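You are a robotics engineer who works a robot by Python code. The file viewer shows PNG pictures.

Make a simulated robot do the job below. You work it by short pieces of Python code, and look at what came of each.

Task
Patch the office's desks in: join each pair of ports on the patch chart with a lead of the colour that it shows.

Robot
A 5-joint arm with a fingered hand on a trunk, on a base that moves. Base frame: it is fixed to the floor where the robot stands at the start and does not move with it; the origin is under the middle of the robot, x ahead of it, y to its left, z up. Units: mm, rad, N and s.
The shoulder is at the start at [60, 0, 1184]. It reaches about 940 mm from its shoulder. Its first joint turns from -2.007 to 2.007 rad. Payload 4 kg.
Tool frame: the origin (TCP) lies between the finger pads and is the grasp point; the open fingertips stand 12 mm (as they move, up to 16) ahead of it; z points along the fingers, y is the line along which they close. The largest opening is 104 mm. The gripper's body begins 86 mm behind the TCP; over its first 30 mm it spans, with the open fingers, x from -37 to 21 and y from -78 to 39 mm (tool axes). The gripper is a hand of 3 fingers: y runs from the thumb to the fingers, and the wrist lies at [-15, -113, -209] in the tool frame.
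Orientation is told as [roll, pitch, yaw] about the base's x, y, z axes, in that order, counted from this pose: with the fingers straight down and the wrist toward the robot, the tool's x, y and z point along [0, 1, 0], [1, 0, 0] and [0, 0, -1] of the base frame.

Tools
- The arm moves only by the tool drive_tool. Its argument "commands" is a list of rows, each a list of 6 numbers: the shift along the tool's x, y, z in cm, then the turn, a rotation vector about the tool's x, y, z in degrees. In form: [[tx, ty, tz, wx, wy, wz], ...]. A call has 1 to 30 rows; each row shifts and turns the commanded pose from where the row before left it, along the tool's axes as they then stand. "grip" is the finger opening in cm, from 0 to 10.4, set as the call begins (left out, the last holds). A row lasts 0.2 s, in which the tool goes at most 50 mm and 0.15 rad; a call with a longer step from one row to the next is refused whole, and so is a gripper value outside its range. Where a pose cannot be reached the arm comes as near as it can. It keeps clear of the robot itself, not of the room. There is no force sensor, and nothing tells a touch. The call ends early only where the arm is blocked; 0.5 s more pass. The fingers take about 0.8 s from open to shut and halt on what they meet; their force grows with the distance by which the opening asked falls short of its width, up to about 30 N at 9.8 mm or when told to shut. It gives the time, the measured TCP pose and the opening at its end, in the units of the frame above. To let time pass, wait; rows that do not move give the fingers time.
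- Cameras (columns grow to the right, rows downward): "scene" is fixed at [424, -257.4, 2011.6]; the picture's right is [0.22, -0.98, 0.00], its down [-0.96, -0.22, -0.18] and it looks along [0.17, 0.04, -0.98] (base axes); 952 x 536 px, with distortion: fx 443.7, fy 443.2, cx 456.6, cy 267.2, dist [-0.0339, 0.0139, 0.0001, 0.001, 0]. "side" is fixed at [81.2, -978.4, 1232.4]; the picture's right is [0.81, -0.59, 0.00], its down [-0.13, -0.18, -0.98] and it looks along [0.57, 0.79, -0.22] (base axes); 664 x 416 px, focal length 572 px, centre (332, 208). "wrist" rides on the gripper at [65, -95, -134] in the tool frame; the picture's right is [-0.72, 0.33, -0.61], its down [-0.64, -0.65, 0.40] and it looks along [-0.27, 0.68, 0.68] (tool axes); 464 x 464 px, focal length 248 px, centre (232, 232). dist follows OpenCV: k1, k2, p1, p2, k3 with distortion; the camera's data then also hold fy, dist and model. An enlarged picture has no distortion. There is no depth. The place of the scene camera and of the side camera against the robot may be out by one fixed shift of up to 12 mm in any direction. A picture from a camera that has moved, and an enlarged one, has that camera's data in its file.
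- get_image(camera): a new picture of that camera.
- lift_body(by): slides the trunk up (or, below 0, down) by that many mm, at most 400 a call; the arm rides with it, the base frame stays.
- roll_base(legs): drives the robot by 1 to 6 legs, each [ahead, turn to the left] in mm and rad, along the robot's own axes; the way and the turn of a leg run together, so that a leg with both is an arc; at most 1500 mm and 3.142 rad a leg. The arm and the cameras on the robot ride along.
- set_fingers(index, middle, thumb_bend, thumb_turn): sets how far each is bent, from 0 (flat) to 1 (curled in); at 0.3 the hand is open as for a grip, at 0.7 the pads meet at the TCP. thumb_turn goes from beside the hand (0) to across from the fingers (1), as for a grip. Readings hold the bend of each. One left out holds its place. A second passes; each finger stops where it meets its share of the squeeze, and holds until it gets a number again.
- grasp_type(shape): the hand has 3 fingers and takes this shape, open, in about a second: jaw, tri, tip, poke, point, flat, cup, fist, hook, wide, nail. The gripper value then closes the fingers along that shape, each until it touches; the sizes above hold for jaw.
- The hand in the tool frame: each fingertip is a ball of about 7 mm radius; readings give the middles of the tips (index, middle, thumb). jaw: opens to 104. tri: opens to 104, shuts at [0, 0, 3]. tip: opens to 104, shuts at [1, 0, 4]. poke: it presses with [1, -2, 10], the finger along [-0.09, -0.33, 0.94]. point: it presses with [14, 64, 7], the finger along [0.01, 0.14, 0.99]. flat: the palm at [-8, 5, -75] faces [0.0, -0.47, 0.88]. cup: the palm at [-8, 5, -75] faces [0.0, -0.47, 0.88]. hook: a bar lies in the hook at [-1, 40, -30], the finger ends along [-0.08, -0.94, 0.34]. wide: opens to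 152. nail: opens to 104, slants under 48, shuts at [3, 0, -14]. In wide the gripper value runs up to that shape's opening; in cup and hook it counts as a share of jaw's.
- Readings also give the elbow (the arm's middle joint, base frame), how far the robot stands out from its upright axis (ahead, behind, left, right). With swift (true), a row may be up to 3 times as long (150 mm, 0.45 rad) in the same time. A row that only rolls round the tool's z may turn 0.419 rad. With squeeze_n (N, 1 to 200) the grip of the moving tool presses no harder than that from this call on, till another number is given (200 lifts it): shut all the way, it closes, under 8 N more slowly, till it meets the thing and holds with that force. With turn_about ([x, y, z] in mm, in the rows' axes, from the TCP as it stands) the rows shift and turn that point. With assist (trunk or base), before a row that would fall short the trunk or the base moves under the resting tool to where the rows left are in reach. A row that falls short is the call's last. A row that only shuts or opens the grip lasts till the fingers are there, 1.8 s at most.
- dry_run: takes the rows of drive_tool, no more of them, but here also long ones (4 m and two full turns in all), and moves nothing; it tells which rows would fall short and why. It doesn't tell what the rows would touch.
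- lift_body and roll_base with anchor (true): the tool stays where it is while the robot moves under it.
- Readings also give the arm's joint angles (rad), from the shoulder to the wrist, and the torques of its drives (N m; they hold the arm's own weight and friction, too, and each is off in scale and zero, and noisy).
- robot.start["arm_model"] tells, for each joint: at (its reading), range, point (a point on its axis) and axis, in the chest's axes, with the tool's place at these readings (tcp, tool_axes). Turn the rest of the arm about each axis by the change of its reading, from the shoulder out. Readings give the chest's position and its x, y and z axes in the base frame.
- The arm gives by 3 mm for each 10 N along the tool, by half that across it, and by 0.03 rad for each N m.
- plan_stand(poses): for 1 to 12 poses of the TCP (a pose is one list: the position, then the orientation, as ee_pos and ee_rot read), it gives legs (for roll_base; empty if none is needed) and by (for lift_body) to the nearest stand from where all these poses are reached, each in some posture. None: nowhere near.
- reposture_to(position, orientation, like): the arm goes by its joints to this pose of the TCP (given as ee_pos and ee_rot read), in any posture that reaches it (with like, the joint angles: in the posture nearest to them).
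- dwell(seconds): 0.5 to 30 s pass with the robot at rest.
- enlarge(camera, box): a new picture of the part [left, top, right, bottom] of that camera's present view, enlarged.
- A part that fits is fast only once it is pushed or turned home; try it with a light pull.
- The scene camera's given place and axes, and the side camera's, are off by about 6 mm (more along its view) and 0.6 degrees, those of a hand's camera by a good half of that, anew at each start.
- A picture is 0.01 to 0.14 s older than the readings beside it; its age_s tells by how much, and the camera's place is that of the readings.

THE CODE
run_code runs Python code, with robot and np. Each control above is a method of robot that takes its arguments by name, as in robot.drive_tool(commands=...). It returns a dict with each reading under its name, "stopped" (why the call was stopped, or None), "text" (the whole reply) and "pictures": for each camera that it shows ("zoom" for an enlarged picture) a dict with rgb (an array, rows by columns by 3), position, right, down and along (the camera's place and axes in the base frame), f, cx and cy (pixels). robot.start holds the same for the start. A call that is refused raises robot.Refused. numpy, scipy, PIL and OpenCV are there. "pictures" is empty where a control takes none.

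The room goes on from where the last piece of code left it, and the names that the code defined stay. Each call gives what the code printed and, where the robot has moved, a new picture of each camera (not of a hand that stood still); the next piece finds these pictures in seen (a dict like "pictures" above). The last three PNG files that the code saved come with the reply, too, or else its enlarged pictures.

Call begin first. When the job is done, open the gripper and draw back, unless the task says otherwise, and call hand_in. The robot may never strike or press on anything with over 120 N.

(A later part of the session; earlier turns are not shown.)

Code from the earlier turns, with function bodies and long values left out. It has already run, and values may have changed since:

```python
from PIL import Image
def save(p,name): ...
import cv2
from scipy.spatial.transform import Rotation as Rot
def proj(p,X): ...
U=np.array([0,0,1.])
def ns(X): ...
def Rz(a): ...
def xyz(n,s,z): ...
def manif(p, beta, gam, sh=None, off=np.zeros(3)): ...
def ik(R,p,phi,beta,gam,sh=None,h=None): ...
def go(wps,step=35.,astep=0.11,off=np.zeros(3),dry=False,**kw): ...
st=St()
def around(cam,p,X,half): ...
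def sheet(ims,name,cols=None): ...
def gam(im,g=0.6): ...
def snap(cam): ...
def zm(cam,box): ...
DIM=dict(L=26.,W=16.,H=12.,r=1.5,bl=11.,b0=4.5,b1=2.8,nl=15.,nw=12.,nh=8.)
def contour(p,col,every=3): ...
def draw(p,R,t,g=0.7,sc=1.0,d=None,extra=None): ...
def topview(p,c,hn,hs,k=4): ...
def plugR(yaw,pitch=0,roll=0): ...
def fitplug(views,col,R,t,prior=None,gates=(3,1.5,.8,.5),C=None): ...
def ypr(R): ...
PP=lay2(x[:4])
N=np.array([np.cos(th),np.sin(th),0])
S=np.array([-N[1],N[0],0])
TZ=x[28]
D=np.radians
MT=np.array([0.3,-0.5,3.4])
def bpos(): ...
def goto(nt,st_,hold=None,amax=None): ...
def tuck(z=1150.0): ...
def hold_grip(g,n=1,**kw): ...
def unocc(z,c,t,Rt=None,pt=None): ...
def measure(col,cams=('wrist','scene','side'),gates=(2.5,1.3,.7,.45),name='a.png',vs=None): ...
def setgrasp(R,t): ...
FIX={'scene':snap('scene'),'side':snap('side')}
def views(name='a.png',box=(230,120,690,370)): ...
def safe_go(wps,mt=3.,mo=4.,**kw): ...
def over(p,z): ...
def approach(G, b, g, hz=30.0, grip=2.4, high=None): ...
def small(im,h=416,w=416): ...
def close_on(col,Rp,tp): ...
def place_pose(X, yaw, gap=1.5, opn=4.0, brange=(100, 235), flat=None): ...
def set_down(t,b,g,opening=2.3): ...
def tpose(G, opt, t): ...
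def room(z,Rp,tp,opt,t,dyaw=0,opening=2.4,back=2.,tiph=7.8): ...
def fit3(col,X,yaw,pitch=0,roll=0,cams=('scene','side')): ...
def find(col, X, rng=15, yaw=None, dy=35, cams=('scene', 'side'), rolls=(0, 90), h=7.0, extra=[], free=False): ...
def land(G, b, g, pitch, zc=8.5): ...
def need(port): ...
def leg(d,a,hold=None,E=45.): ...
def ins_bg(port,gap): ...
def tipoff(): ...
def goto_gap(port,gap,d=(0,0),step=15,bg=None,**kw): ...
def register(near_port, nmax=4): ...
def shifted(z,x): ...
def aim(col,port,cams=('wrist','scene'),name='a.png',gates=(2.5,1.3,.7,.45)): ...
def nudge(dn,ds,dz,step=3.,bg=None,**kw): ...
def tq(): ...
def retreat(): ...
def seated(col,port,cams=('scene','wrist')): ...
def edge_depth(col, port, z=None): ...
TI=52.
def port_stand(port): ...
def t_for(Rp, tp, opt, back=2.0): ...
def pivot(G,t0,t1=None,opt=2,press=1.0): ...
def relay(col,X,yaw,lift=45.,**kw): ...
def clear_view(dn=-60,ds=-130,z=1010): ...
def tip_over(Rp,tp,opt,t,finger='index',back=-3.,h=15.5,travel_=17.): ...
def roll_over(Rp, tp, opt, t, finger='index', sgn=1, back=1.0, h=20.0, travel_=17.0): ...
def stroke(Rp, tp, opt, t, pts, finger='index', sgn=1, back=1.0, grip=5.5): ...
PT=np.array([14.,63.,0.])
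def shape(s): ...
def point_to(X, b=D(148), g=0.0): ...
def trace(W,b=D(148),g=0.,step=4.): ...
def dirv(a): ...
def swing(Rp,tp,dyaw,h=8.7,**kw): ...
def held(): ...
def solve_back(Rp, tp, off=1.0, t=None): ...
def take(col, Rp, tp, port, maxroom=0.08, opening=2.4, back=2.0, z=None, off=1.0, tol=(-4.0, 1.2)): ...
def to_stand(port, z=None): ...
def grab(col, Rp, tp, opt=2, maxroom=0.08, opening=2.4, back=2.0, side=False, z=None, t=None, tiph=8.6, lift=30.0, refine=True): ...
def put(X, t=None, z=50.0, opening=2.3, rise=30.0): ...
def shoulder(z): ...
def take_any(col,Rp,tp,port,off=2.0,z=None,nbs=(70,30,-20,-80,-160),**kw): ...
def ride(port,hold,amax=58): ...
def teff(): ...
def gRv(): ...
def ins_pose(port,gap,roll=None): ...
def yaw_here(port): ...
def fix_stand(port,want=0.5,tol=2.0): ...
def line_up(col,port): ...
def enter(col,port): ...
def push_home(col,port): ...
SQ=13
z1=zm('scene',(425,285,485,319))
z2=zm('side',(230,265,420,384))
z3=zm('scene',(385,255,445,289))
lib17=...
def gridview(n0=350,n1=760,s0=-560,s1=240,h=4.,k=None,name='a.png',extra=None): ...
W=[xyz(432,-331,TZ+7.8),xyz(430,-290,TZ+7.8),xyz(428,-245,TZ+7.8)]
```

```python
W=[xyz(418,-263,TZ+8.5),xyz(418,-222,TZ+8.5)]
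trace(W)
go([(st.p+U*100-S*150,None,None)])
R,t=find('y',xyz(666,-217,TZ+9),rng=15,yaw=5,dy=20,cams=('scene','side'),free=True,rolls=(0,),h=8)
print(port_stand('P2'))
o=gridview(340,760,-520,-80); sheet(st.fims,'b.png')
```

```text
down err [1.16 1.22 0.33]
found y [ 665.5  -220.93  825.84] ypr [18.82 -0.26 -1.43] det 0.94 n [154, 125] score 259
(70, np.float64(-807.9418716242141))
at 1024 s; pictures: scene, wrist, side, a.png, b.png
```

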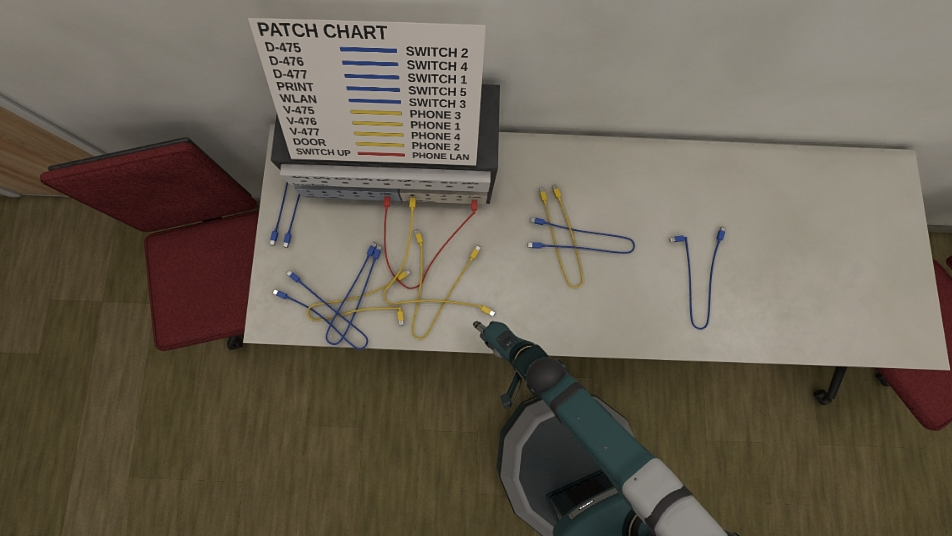

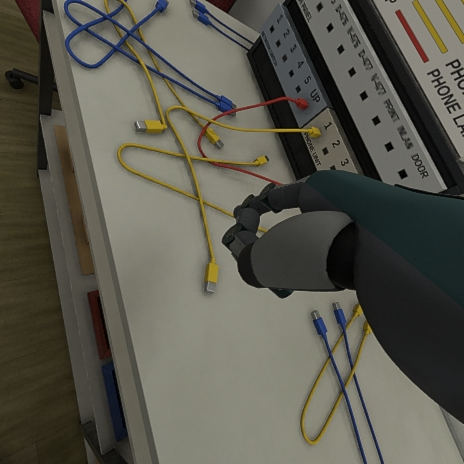

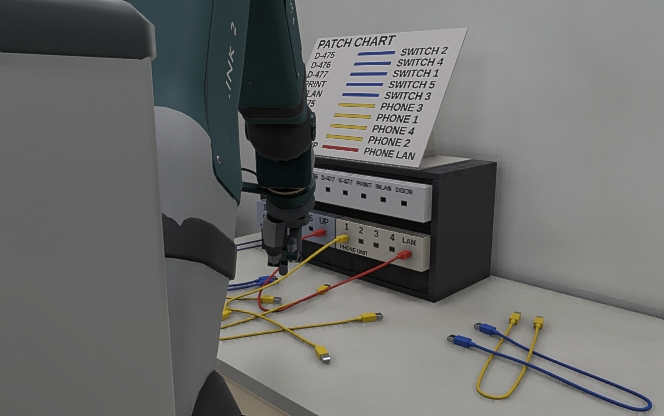

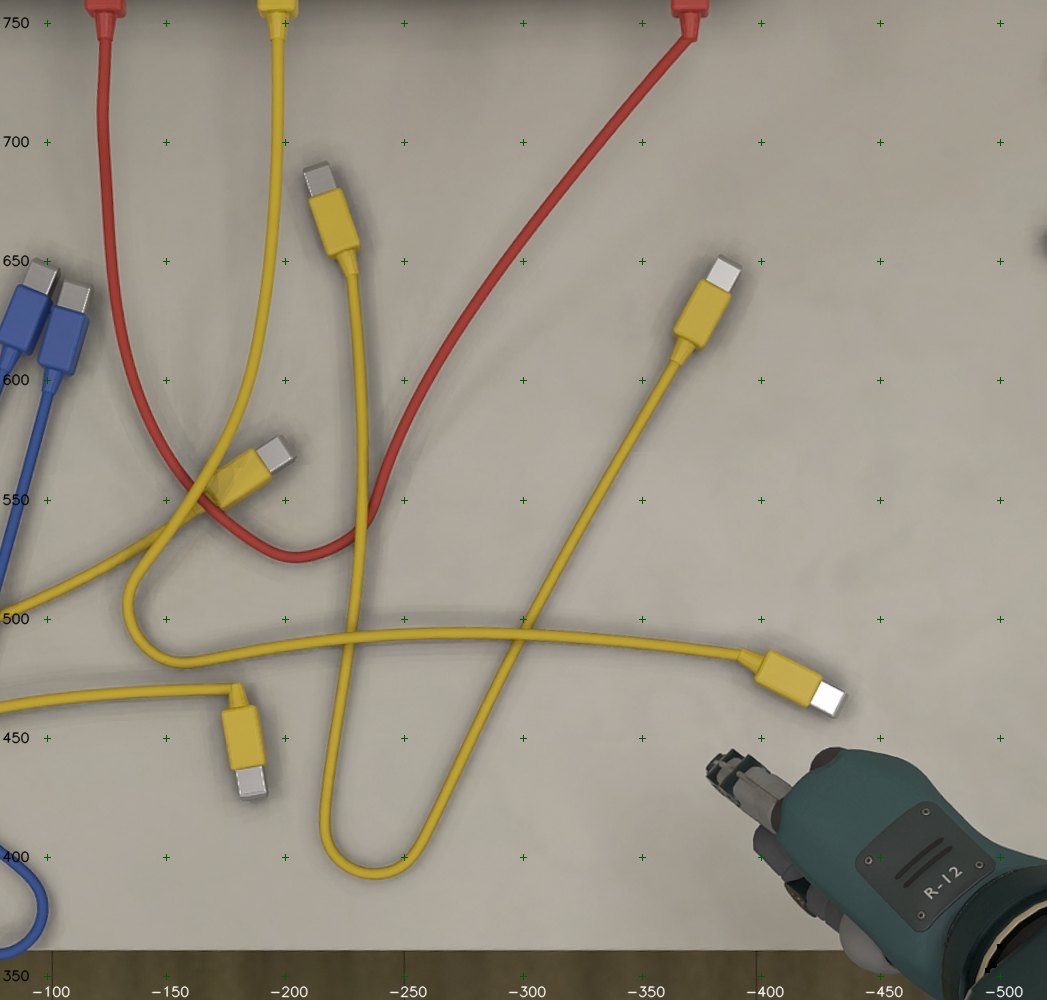

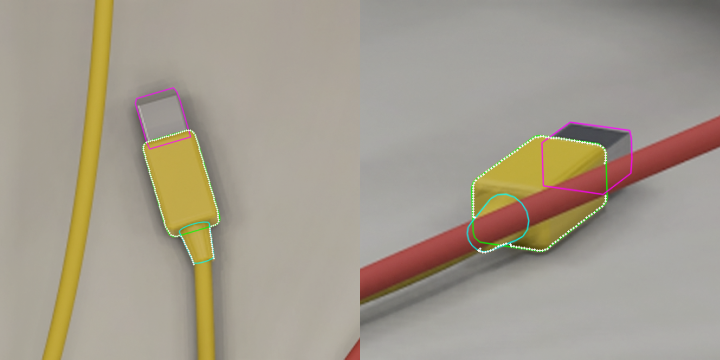

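```python
lib18='''
def wfit(col,Rp,tp,side=False,scene=False,gates=(4,2,1,.6)):
    vs=[around('wrist',snap('wrist'),tp,45)]+([around('scene',FIX['scene'],tp,25)] if scene else [])
    C=[unocc(z,contour(z,col)[0],tp) for z in vs]; hz=DIM['H']/2
    R,t,CS,cov=fitplug(vs,col,Rp,tp,prior=lambda R,t:np.r_[R[2,[0,1]]/0.04,(t[2]-TZ-hz)/0.3,(t-tp)[:2]/4,Rot.from_matrix(Rp.T@R).as_rotvec()/0.15],C=C,gates=gates)
    print('wfit',ns(t),ypr(R),[len(c) for c in CS]); st.pims+= [small(draw(z,R,t,extra=c)) for z,c in zip(vs,CS)]; st.nfit=sum(len(c) for c in CS)
    return R,t
def hover(tp,t=None,side_in=0.,opening=2.4,hz=21.,opt=2,fwd=0.,Rp=None):
    G=over(tp+(Rp[:,0]*fwd if fwd else 0),TZ+8.6); b,g,y=tpose(G,opt,t or TI); st.pims=[]
    M=st.p+st.R@MT
    if M[2]<TZ+80 and st.r['shape']!='tip': go([(over(M,TZ+90),None,None)],off=MT)
    shape('tip'); approach(G+S*side_in,b,g,hz=hz if side_in else max(hz,28),grip=opening)
    if side_in: go([(G+U*hz,b,g)],off=MT,step=8)
    print('hand yaw %.1f'%y); return b,g,y
def down(G,b,g):
    M=st.p+st.R@MT
    if M[2]>G[2]+14: go([(G+U*12,b,g)],off=MT,step=10)
    go([(G+U*5.5,b,g)],off=MT,step=5); go([(G,b,g)],off=MT,step=3); e=st.p+st.R@MT-G
    if np.linalg.norm(e[:2])>1.3 or e[2]<-1.2: go([(G,b,g)],off=MT,step=3); e=st.p+st.R@MT-G
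    print('down err',ns(e))
    if e[2]>3.2: go([(G+U*25,b,g)],off=MT,step=10); raise RuntimeError('fingers held up')
def square(col,Rp,tp,b,g,want,opening=2.4,gain=1.0):
    # turn the plug about its cord with the finger beside its front
    dy=want-ypr(Rp)[0]; G=over(tp+9*Rp[:,0],TZ+8.4); down(G,b,g)
    way=np.sign(dy)*((opening*10-DIM['W'])/2+gain*33*D(abs(dy))); yv=st.R[:,1]*np.sign(st.R[:,1]@Rp[:,1]); yv[2]=0
    go([(G+yv*way,b,g)],off=MT,step=2.5); go([(G+yv*np.sign(dy)*33*D(abs(dy)),b,g)],off=MT,step=4)
    Q=Rz(D(dy)); J=tp-24*Rp[:,0]; return wfit(col,Q@Rp,J+Q@(tp-J))
def pinch(col,Rp,tp,b,g,port=None,tiph=7.4,back=2.,lift=30.):
    G=over(tp-back*Rp[:,0],TZ+tiph); M=st.p+st.R@MT
    if M[2]<TZ+12: go([(G+U*1.5,b,g)],off=MT,step=4); go([(G,b,g)],off=MT,step=2); print('err',ns(st.p+st.R@MT-G))
    else: down(G,b,g)
    hold_grip(0,n=2,squeeze_n=SQ); setgrasp(Rp,tp); st.holding=True; st.t0=st.r['time_s']; assert held(),'not held'
    if lift:
        go([(st.p+U*lift,None,None)],step=8); assert held(),'lost'
        measure(col,cams=('wrist','scene'),name=None,gates=(3,1.5,.8,.45)); st.pims+=st.ims; seat()
def seat():
    c=st.gR.T@((st.tips[0]+st.tips[2])/2-st.gt); up=np.sign((st.R@st.gR)[2,2]); yy=np.degrees(np.arcsin(st.gR[1,0]))
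    print('seat: along %.1f, over the middle %.1f, skew %.1f, t_eff %.1f'%(c[0],c[2]*up,yy,teff())); return c[0],c[2]*up,yy
'''
exec(lib18); SQ=11
tuck(1060); goto(70,-815); shoulder(1060); print(bpos())
R,t=find('y',xyz(666,-221,TZ+6),rng=8,yaw=18,dy=15,cams=('scene',),rolls=(0,))
b,g,y=hover(t,side_in=-28,fwd=9,Rp=R)
R2,t2=wfit('y',R,t); sheet(st.pims,'a.png')
```

```text
(np.float64(71.76491313800122), np.float64(-815.565550549001), np.float64(-0.0014018825549086955))
found y [ 665.5  -220.94  825.91] ypr [18.86 -1.24 -1.46] det 0.94 n [155] score 145
hand yaw 6.0
wfit [ 665.73 -220.2   826.08] [18.68 -0.61 -0.77] [107]
at 1043 s; pictures: scene, wrist, side, a.png
```

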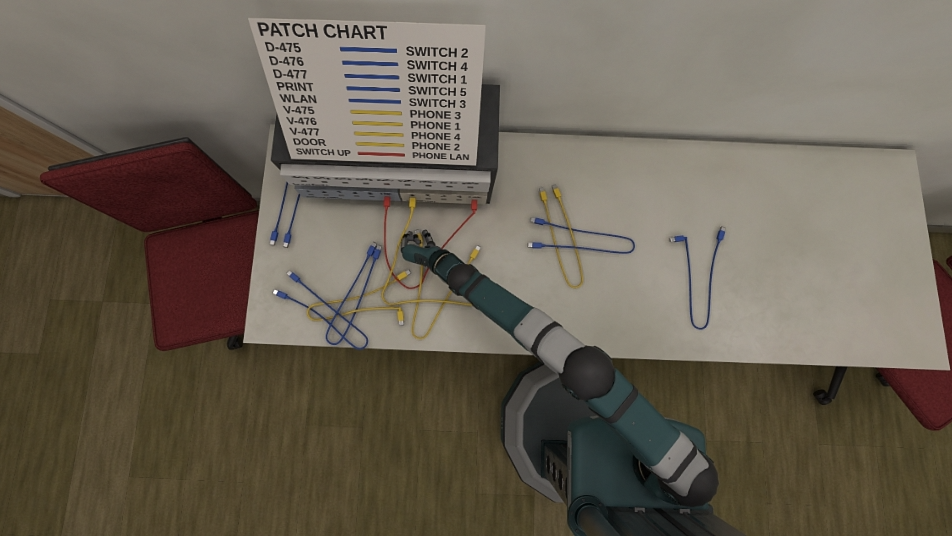

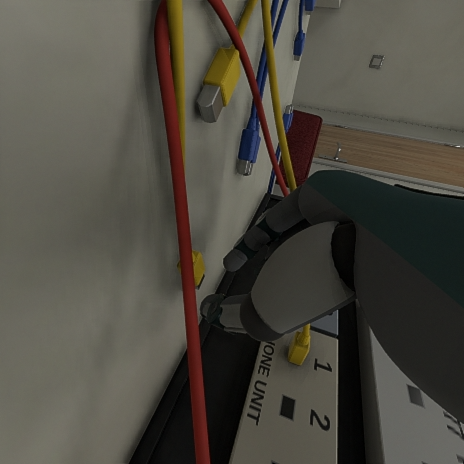

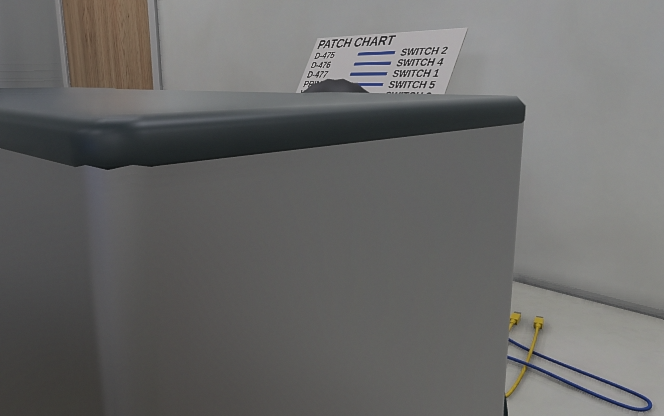

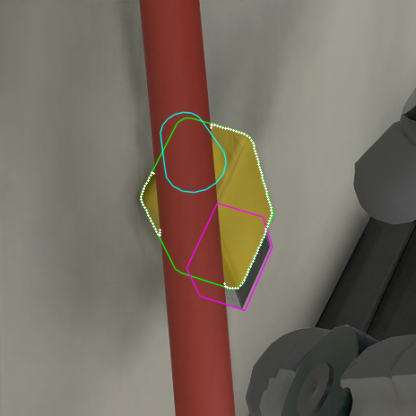

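```python
R3,t3=square('y',R,(t+t2)/2,b,g,7.5)
R3,t3=wfit('y',R3,t3,scene=True); sheet(st.pims[-3:],'a.png')
```

```text
down err [-0.94 -0.41  0.48]
wfit [ 668.69 -222.75  826.37] [3.41 1.34 0.6 ] [179]
wfit [ 666.38 -224.95  827.03] [ 5.54  2.16 -0.7 ] [176, 74]
at 1047 s; pictures: scene, wrist, side, a.png
```

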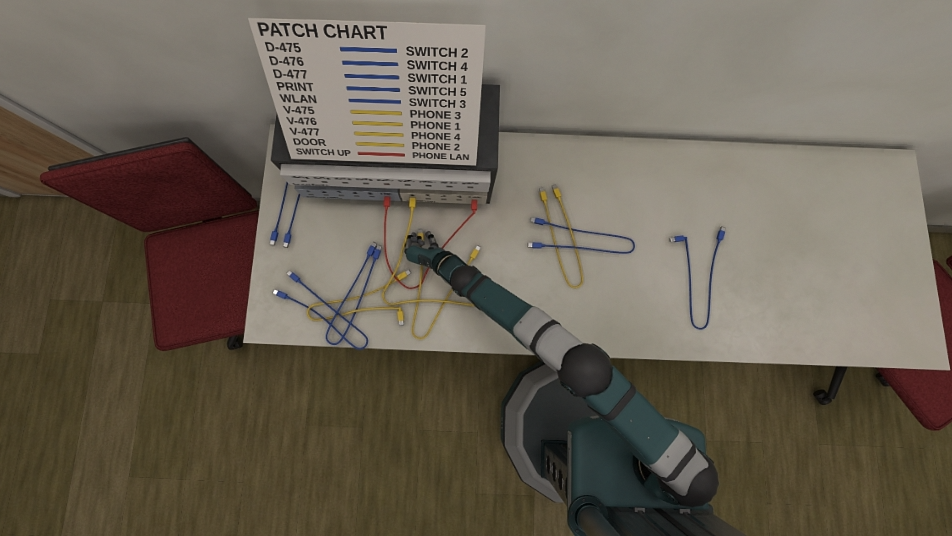

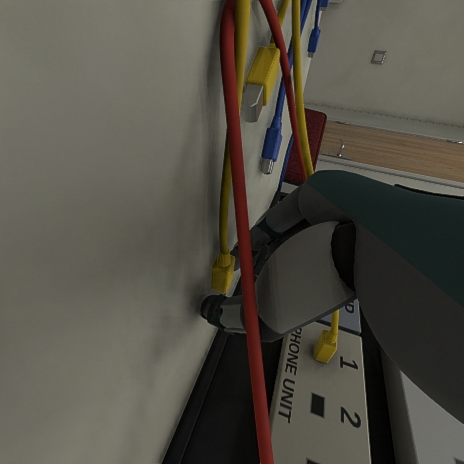

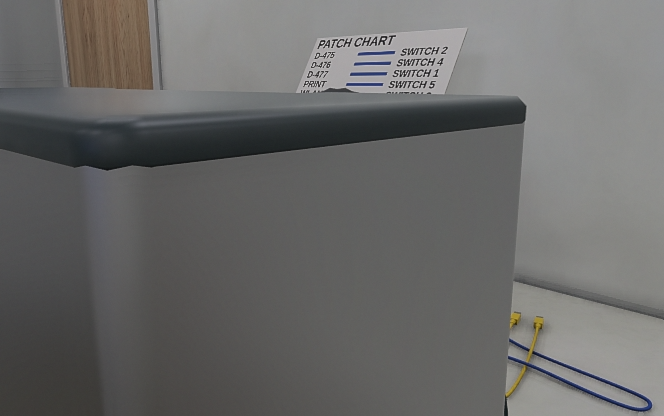

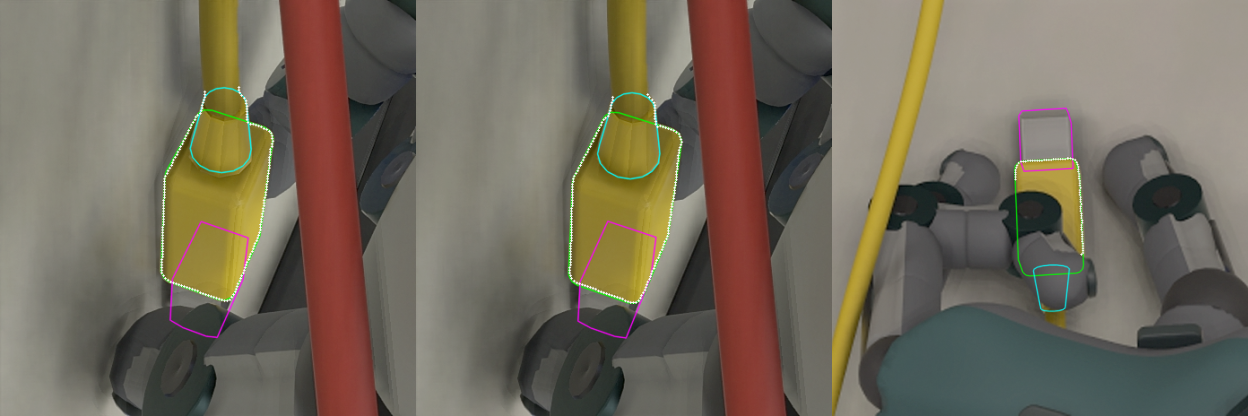

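```python
st.pims=[]
pinch('y',R3,t3,b,g); sheet(st.pims,'b.png')
go([(over(st.p,PP['P2'][2]+5)-S*15,None,None)],step=15)
print(yaw_here('P2'))
line_up('y','P2'); seat(); sheet(st.ims,'a.png')
```

```text
err [ 1.22  1.49 -0.53]
plug [ 666.4 -225.2  854.6] ypr [ 2.5 -2.1 -3.8] in tool [ 0.8 -2.   5. ] ([92, 57], [0.13, 0.17])
seat: along -0.9, over the middle 1.2, skew -3.6, t_eff 50.1
(np.float64(-3.905114980433184), np.float64(636.0449864274337))
tip [-11.     3.47  -0.07] ypr [-1.1 -1.6  1.2] reg 3 ([89, 57], [0.12, 0.08])
tip [-10.74  -0.94  -1.09] ypr [-0.8 -2.2  0.2] reg 4 ([92, 59], [0.14, 0.1])
tip [-4.81 -0.19  0.74] ypr [-1.2 -2.5 -0.6] reg 4 ([98, 57], [0.13, 0.09])
tip [-2.24  0.6  -0.08] ypr [-1.2 -2.6 -0.7] reg 3 ([98, 57], [0.12, 0.11])
tip [-2.06 -0.09 -0.65] ypr [-1.1 -2.5 -0.6] reg 4 ([97, 56], [0.14, 0.11])
tip [-0.88  0.4   0.3 ] ypr [-0.6 -2.5 -0.9] reg 4 ([90, 59], [0.12, 0.12])
seat: along -2.1, over the middle 0.6, skew -1.5, t_eff 49.1
at 1059 s; pictures: scene, wrist, side, b.png, a.png
```

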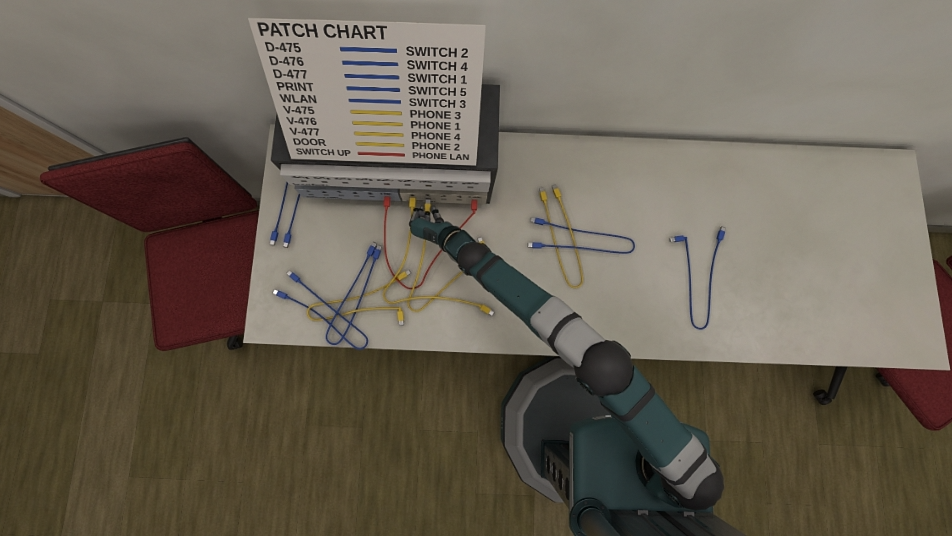

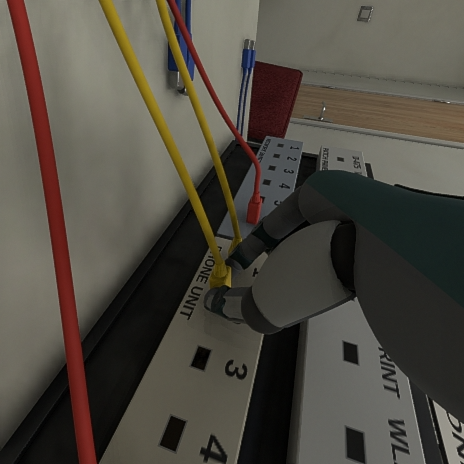

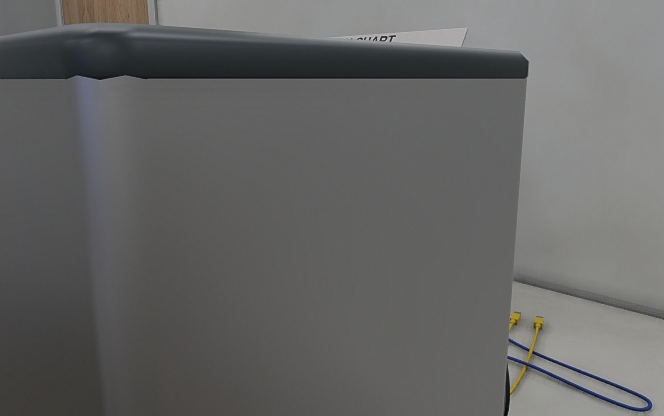

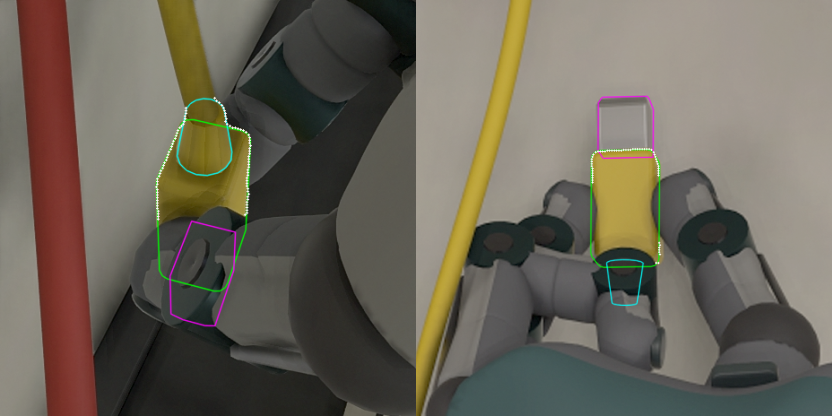

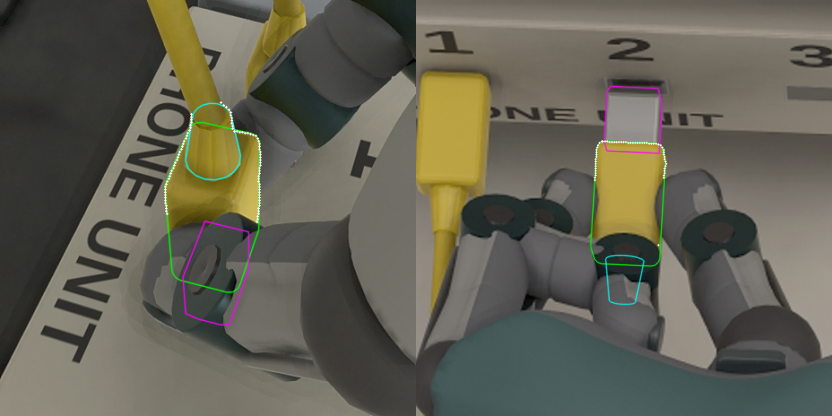

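```python
enter('y','P2'); push_home('y','P2'); print('P1 edge',edge_depth('y','P1')[0])
```

```text
tip [ 3.24 -0.11  0.04] ypr [-1.3 -3.  -0.2] reg 4 ([95, 57], [0.11, 0.13])
 J1 1.1
tip [ 6.91 -0.17  0.1 ] ypr [-0.9  0.1  0.1] reg 4 ([92, 55], [0.1, 0.15])
 J1 2.7 edge -6.4
tip [ 8.75 -0.26  0.04] ypr [-0.6  1.1  0.6] reg 4 ([92, 53], [0.1, 0.14])
 J1 6.6 edge -4.4
tip [13.63 -0.35  0.35] ypr [-1.  -0.7  0.7] reg 4 ([95, 53], [0.12, 0.16])
 J1 6.8 edge 0.3
 pull J1 -2.3 edge 0.2
P2 edge after release 0.2
P1 edge 0.09999999999994458
at 1070 s; pictures: scene, wrist, side, a.png
```

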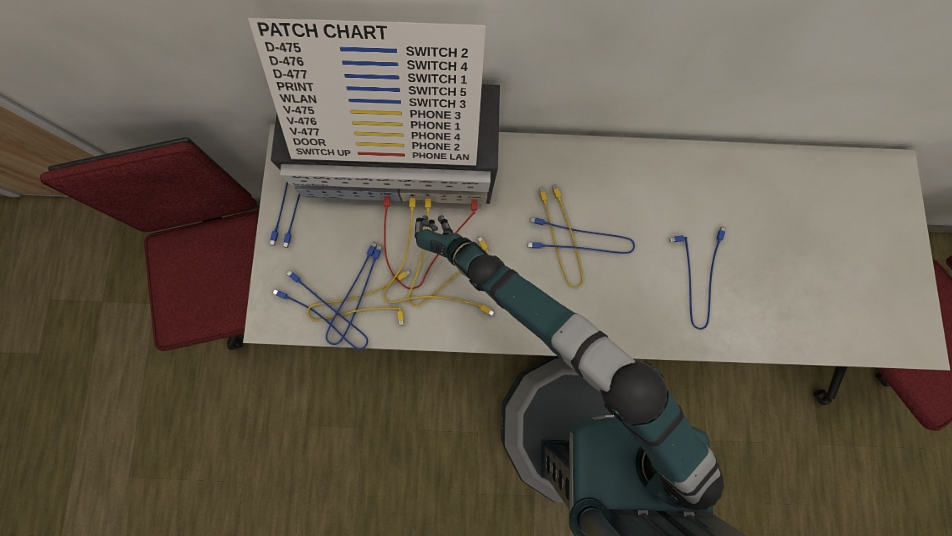

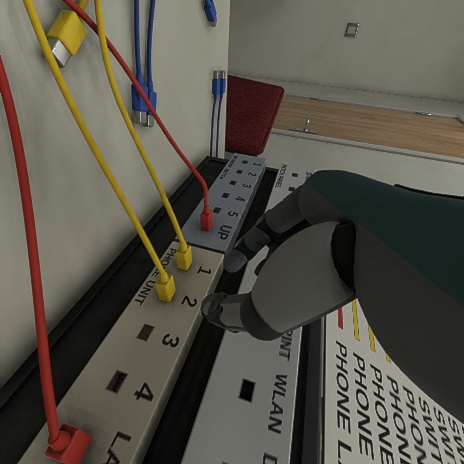

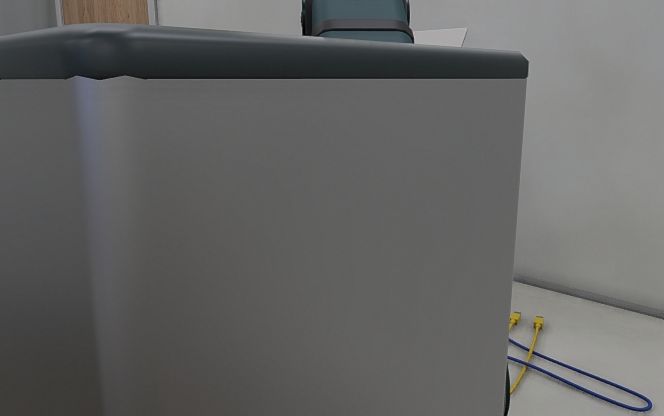

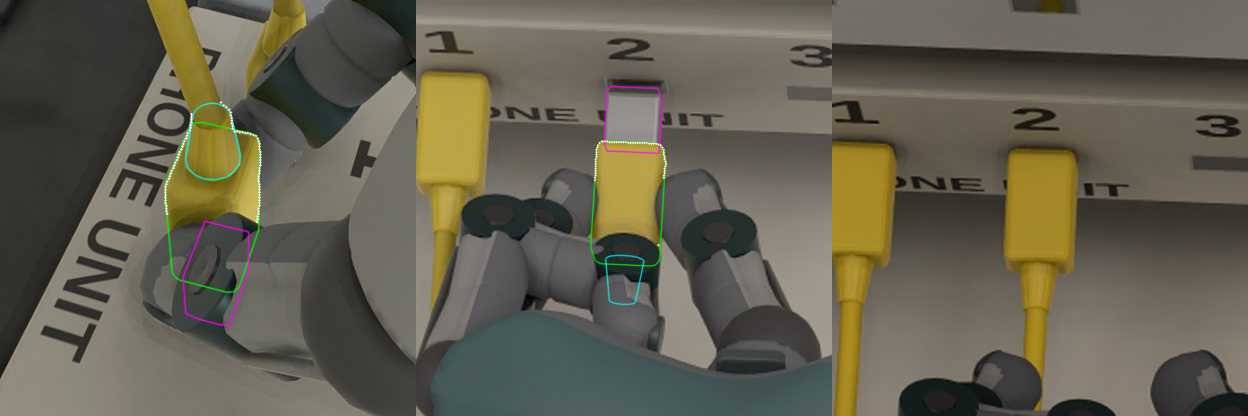

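```python
safe_go([(xyz(560,-420,1060),None,None),(xyz(520,-1100,1100),D(125),D(-45))],off=MT)
o=gridview(340,860,-860,-120,name='a.png'); o=gridview(330,760,-330,240,name='b.png')
```

```text
Traceback (most recent call last):
  File "code102", line 1, in <module>
    safe_go([(xyz(560,-420,1060),None,None),(xyz(520,-1100,1100),D(125),D(-45))],off=MT)
    ~~~~~~~^^^^^^^^^^^^^^^^^^^^^^^^^^^^^^^^^^^^^^^^^^^^^^^^^^^^^^^^^^^^^^^^^^^^^^^^^^^^^
RuntimeError: out of reach at [ 541.15 -710.04 1079.8 ] q=[-0.3  -0.31  0.    2.53  0.   -0.11 -0.96] D=280
at 1070 s; pictures: none, as the robot has not moved
```

```python
lib19='''
def park(az=-35.,r=600.,z=1150.):
    # hand up and aside, on an arc round the shoulder
    M=st.p+st.R@MT
    if M[2]<TZ+120: go([(over(M,TZ+120),None,None)],off=MT); M=st.p+st.R@MT
    v=(M-st.sh)*[1,1,0]; a0=np.arctan2(v@S,v@N); n=max(2,int(abs(D(az)-a0)/0.35)+1)
    safe_go([(over(st.sh+r*dirv(a),z),D(118),D(-45)) for a in np.linspace(a0,D(az),n)],off=MT)
'''
exec(lib19); park(-40)
o=gridview(340,860,-860,-120,name='a.png'); o=gridview(330,760,-330,240,name='b.png')
```

```text
at 1078 s; pictures: scene, wrist, side, a.png, b.png
```

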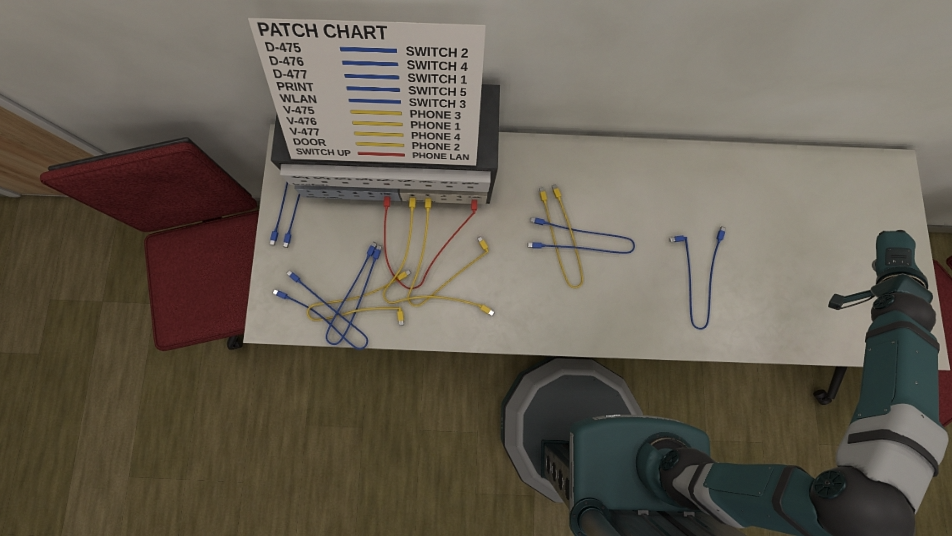

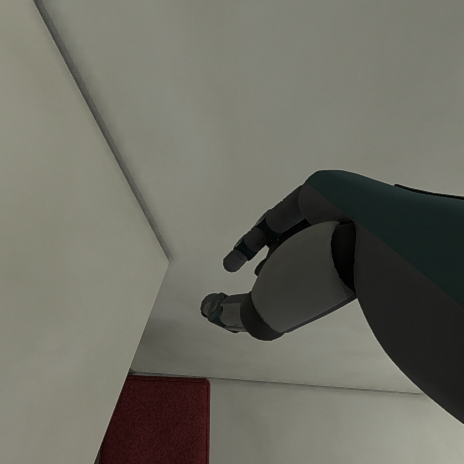

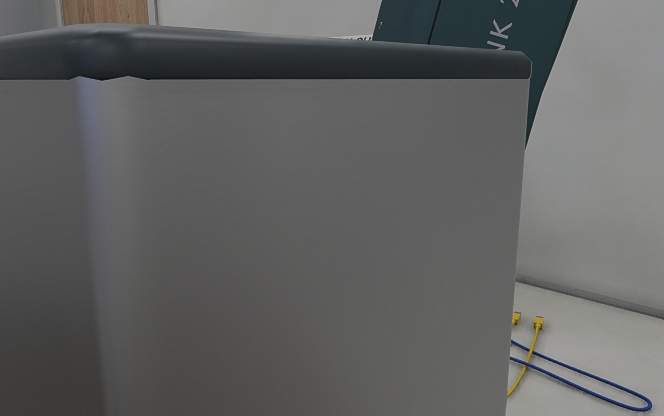

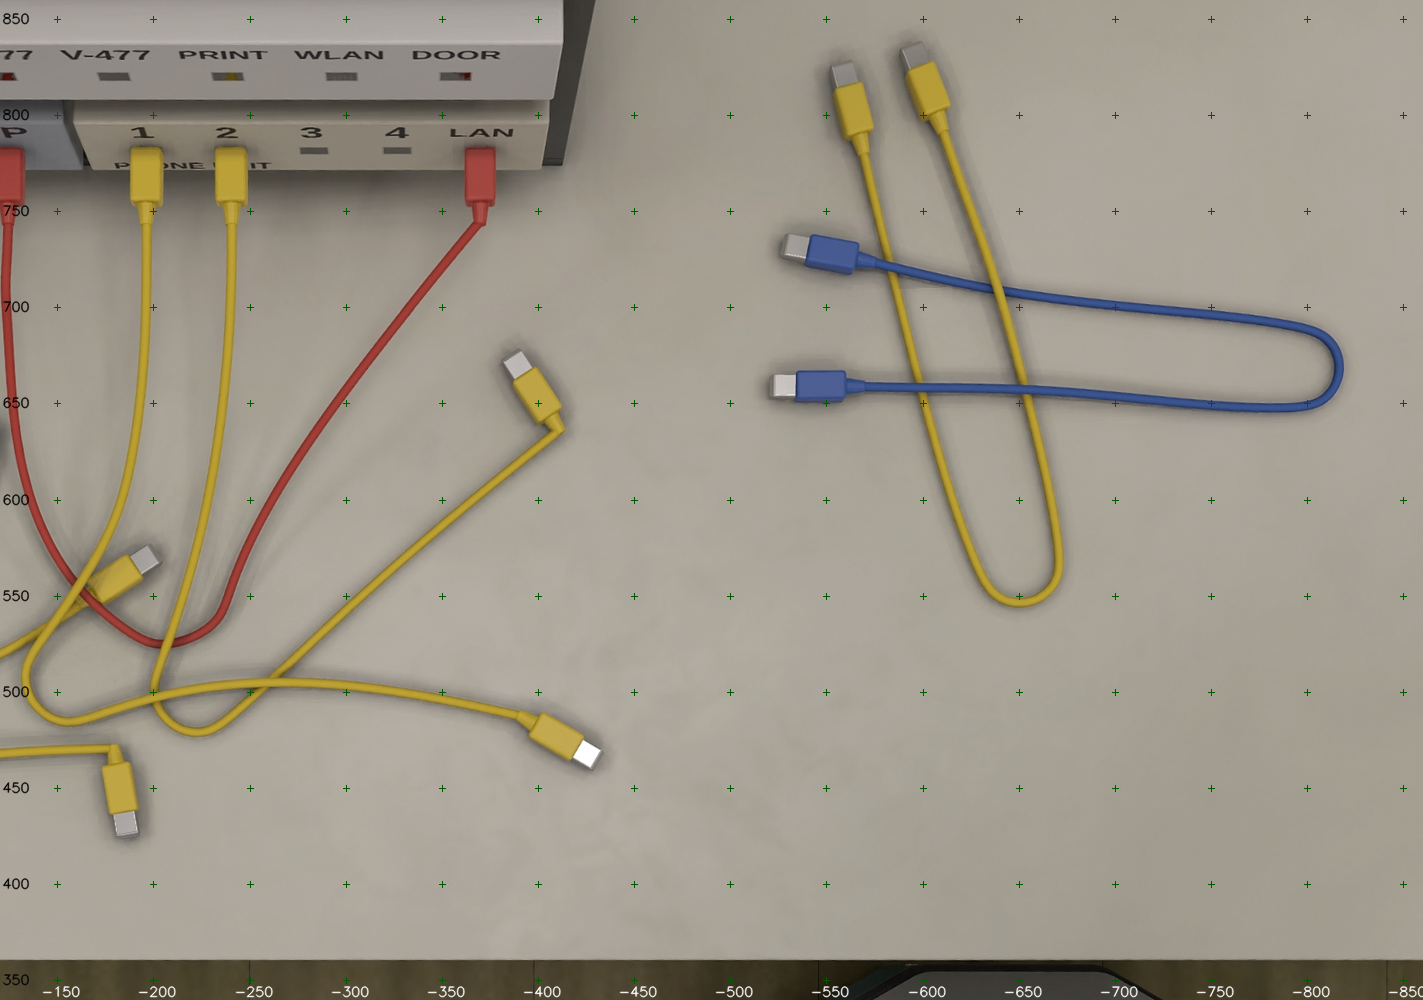

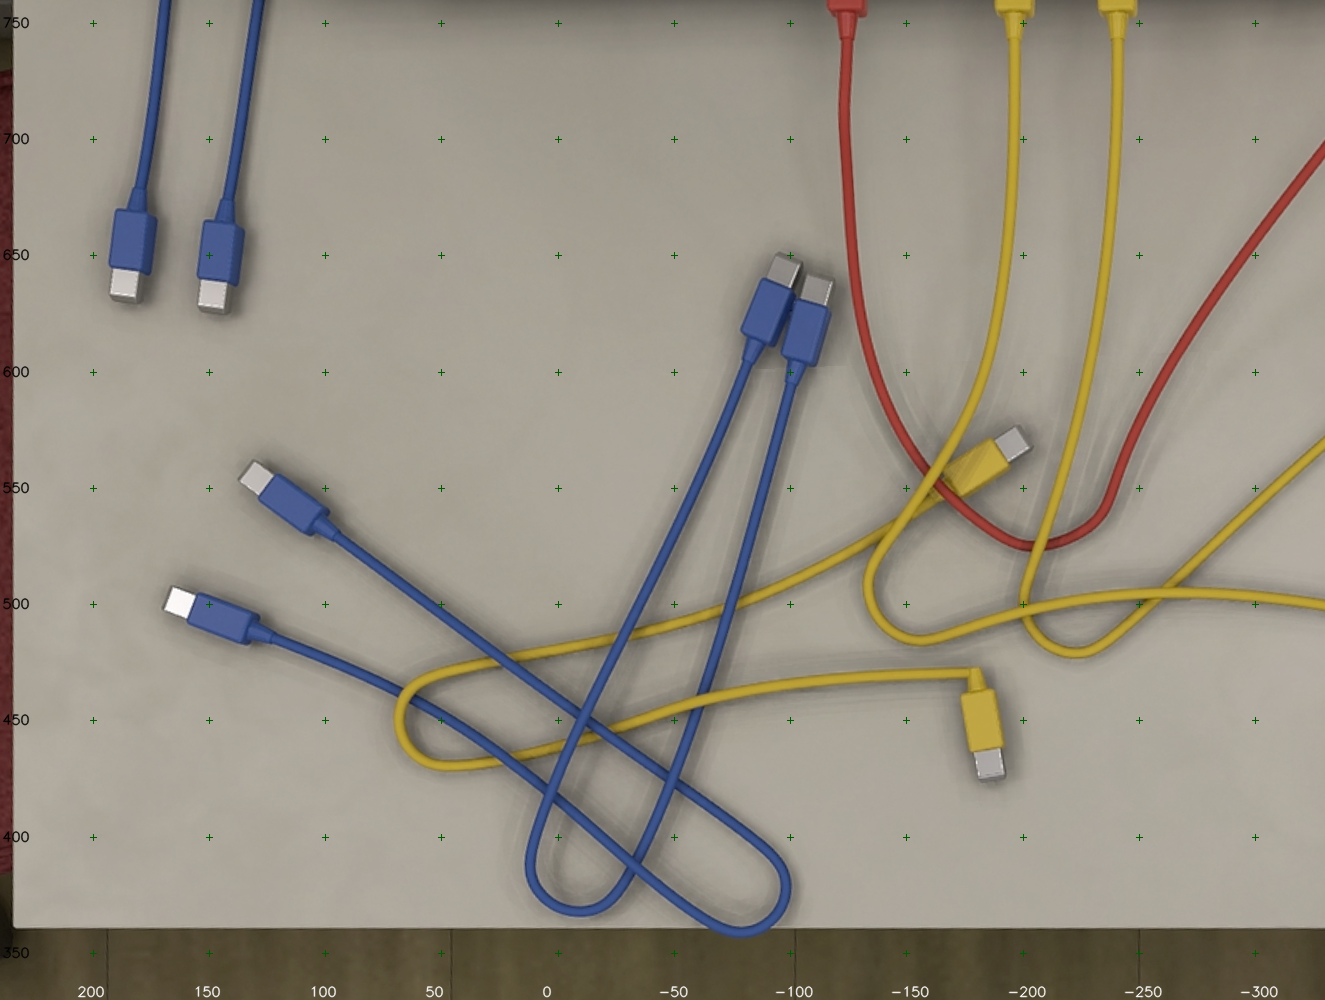

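```python
R,t=find('b',xyz(658,-547,TZ+6),rng=10,yaw=90,dy=15,cams=('scene',),rolls=(0,))
print(t_for(R,t,1))
park(20,r=600,z=1100)
grab('b',R,t,opt=1,tiph=7.6); seat(); st.t0=st.r['time_s']
M=st.p+st.R@MT
safe_go([(xyz(670,-600,TZ+130),None,None)],off=MT,step=12)
measure('b',cams=('wrist',),name=None); seat()
sheet(st.gims+st.ims,'b.png'); z=views('a.png',(470,150,730,296))
```

```text
found b [ 659.13 -545.79  825.91] ypr [ 88.69   0.56 -11.26] det 0.96 n [159] score 115
(np.float64(21.0), np.float64(-0.4900401378507618))
t 21.0 left over -0.5
room [0.0, 0.0, 0.0, 0.0]
yawerr -0.5 wrist refit [-0.08  0.14 -0.1 ] 1.971759704877769 95
at grasp err [ 0.47 -0.38  2.61]
plug [ 658.  -545.6  852.9] ypr [91.2  2.1 -4.3] in tool [ 1.  -1.2  7.9] ([108], [0.11])
seat: along -2.0, over the middle 4.6, skew -2.6, t_eff 157.3
plug [ 670.  -596.7  946.2] ypr [85.2 -0.3 -1.8] in tool [ 0.5 -1.5  8.4] ([106], [0.1])
seat: along -1.6, over the middle 5.3, skew -1.9, t_eff 159.4
at 1095 s; pictures: scene, wrist, side, b.png, a.png
```

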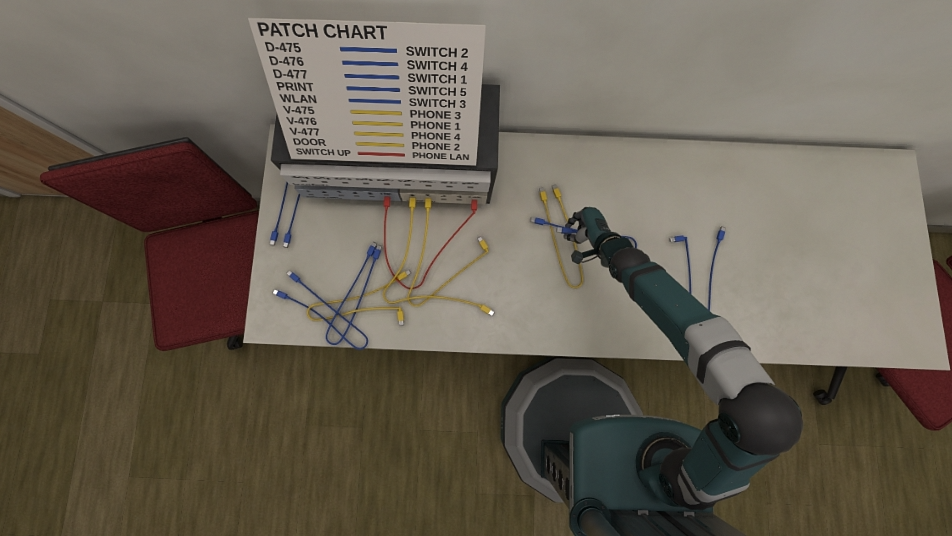

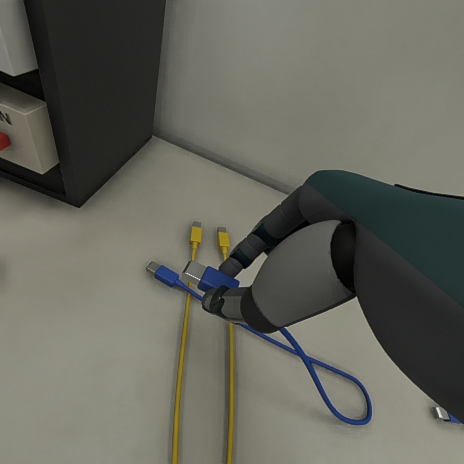

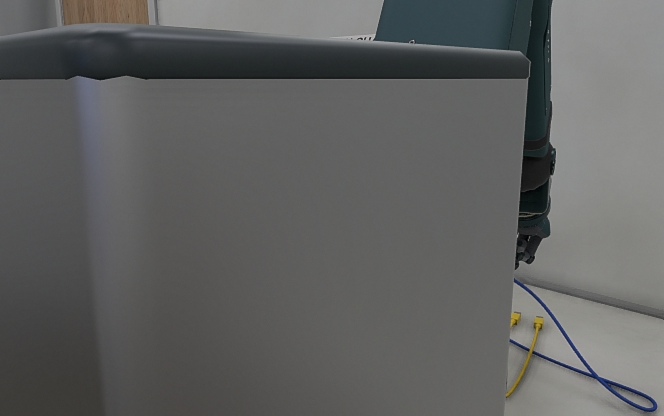

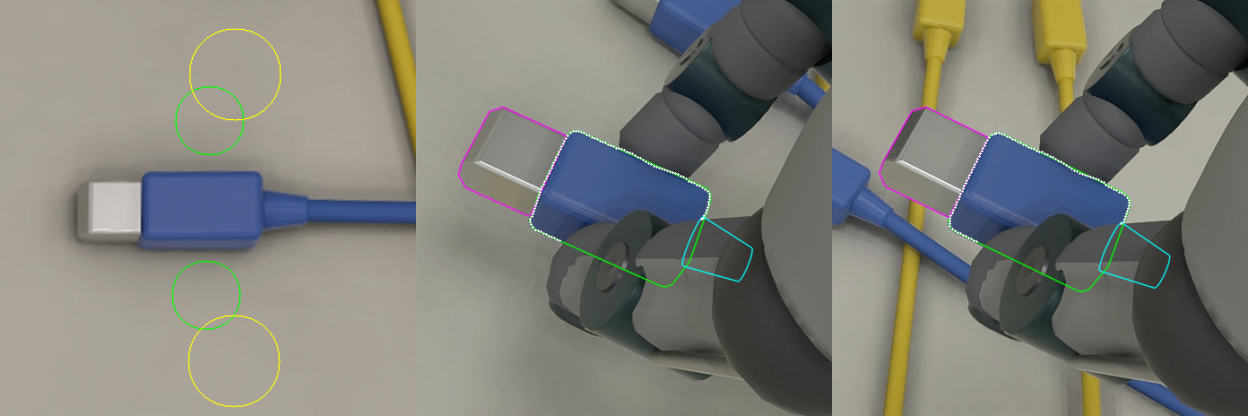

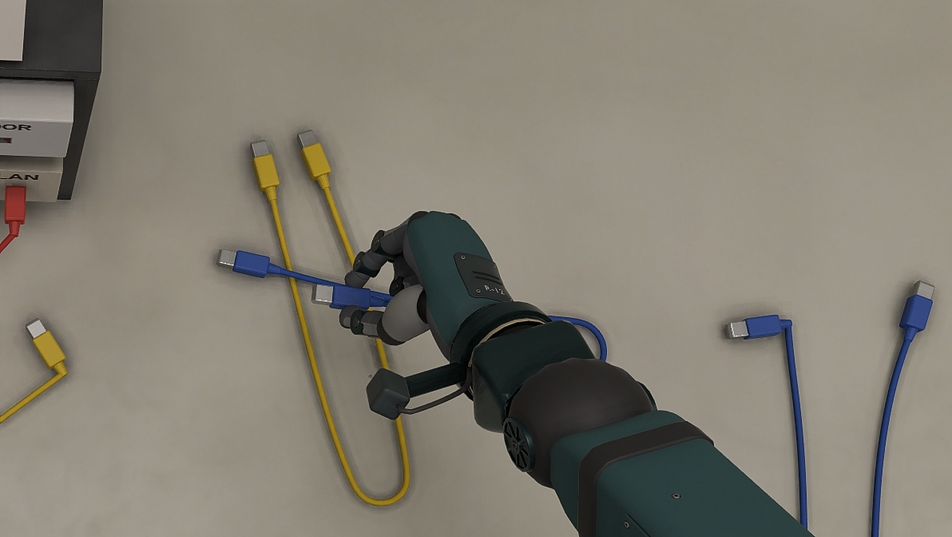

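```python
G,y=put(xyz(655,-556,0),t=46,z=40,rise=14); print(ns(G),y)
st.pims=[]; Rp=plugR(D(y)); R,t=wfit('b',Rp,over(G+2*Rp[:,0],TZ+6),scene=True); print(tpose(t,1,46)[2]); sheet(st.pims,'a.png')
```

```text
[ 655.   -556.    829.11] 68.55267568296583
wfit [ 657.29 -553.57  825.64] [80.44 -0.9   0.58] [87, 124]
68.68458250773799
at 1105 s; pictures: scene, wrist, side, a.png
```

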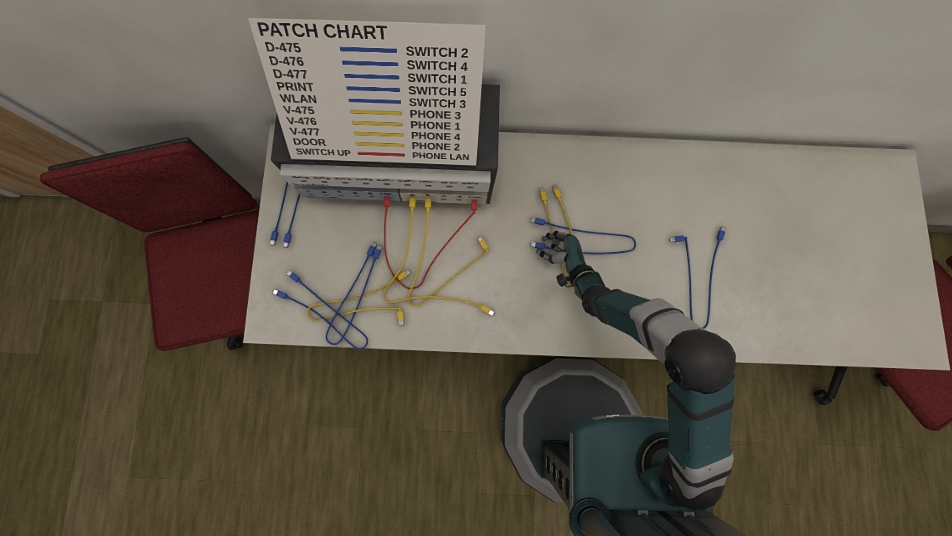

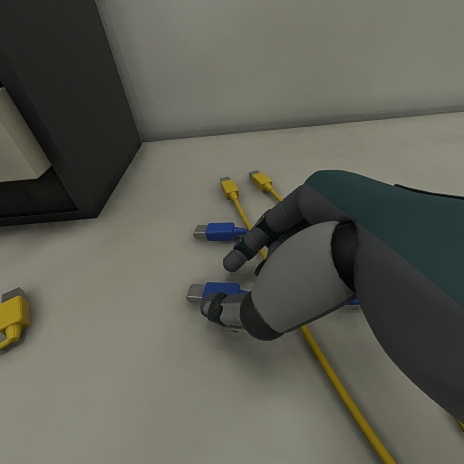

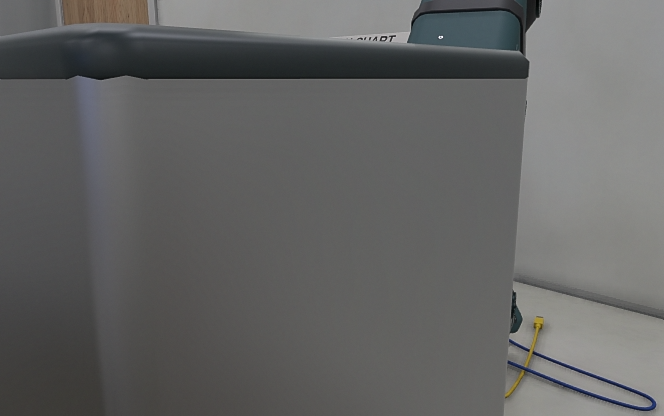

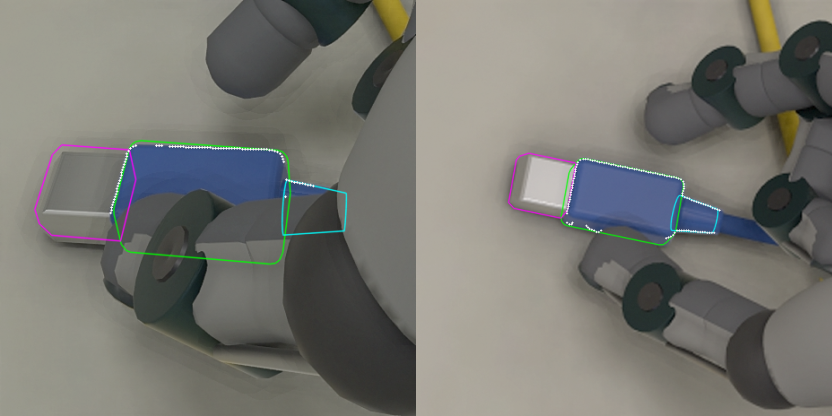

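```python
st.pims=[]; t_,e_=t_for(R,t,1); t_+=3; b,g,y=tpose(t,1,t_); print(t_,y)
G=over(t-2*R[:,0],TZ+8.6); go([(G+U*16,b,g)],off=MT,step=8,astep=0.06); R,t=wfit('b',R,t,scene=True)
pinch('b',R,t,b,g,tiph=6.6,lift=0); print(ns(st.p+st.R@MT)-[0,0,TZ], st.tips)
go([(st.p+U*30,None,None)],step=8); measure('b',cams=('wrist','scene'),name='a.png'); seat(); st.t=t_; st.opt=1
```

```text
31.0 78.27699475151552
wfit [ 656.95 -553.21  827.7 ] [80.09 -1.48 -1.77] [90, 126]
down err [-0.16 -0.99  2.52]
[ 657.07 -556.68    9.43] [[  1.2  11.3   5.2]
 [ -8.4  -3.9 -46.3]
 [  1.6 -15.    2.9]]
plug [ 659.  -555.3  853.2] ypr [80.1  2.3 -0.7] in tool [0.9 0.8 6.4] ([95, 96], [0.17, 0.16])
seat: along -1.6, over the middle 3.2, skew -1.8, t_eff 146.8
at 1110 s; pictures: scene, wrist, side, a.png
```

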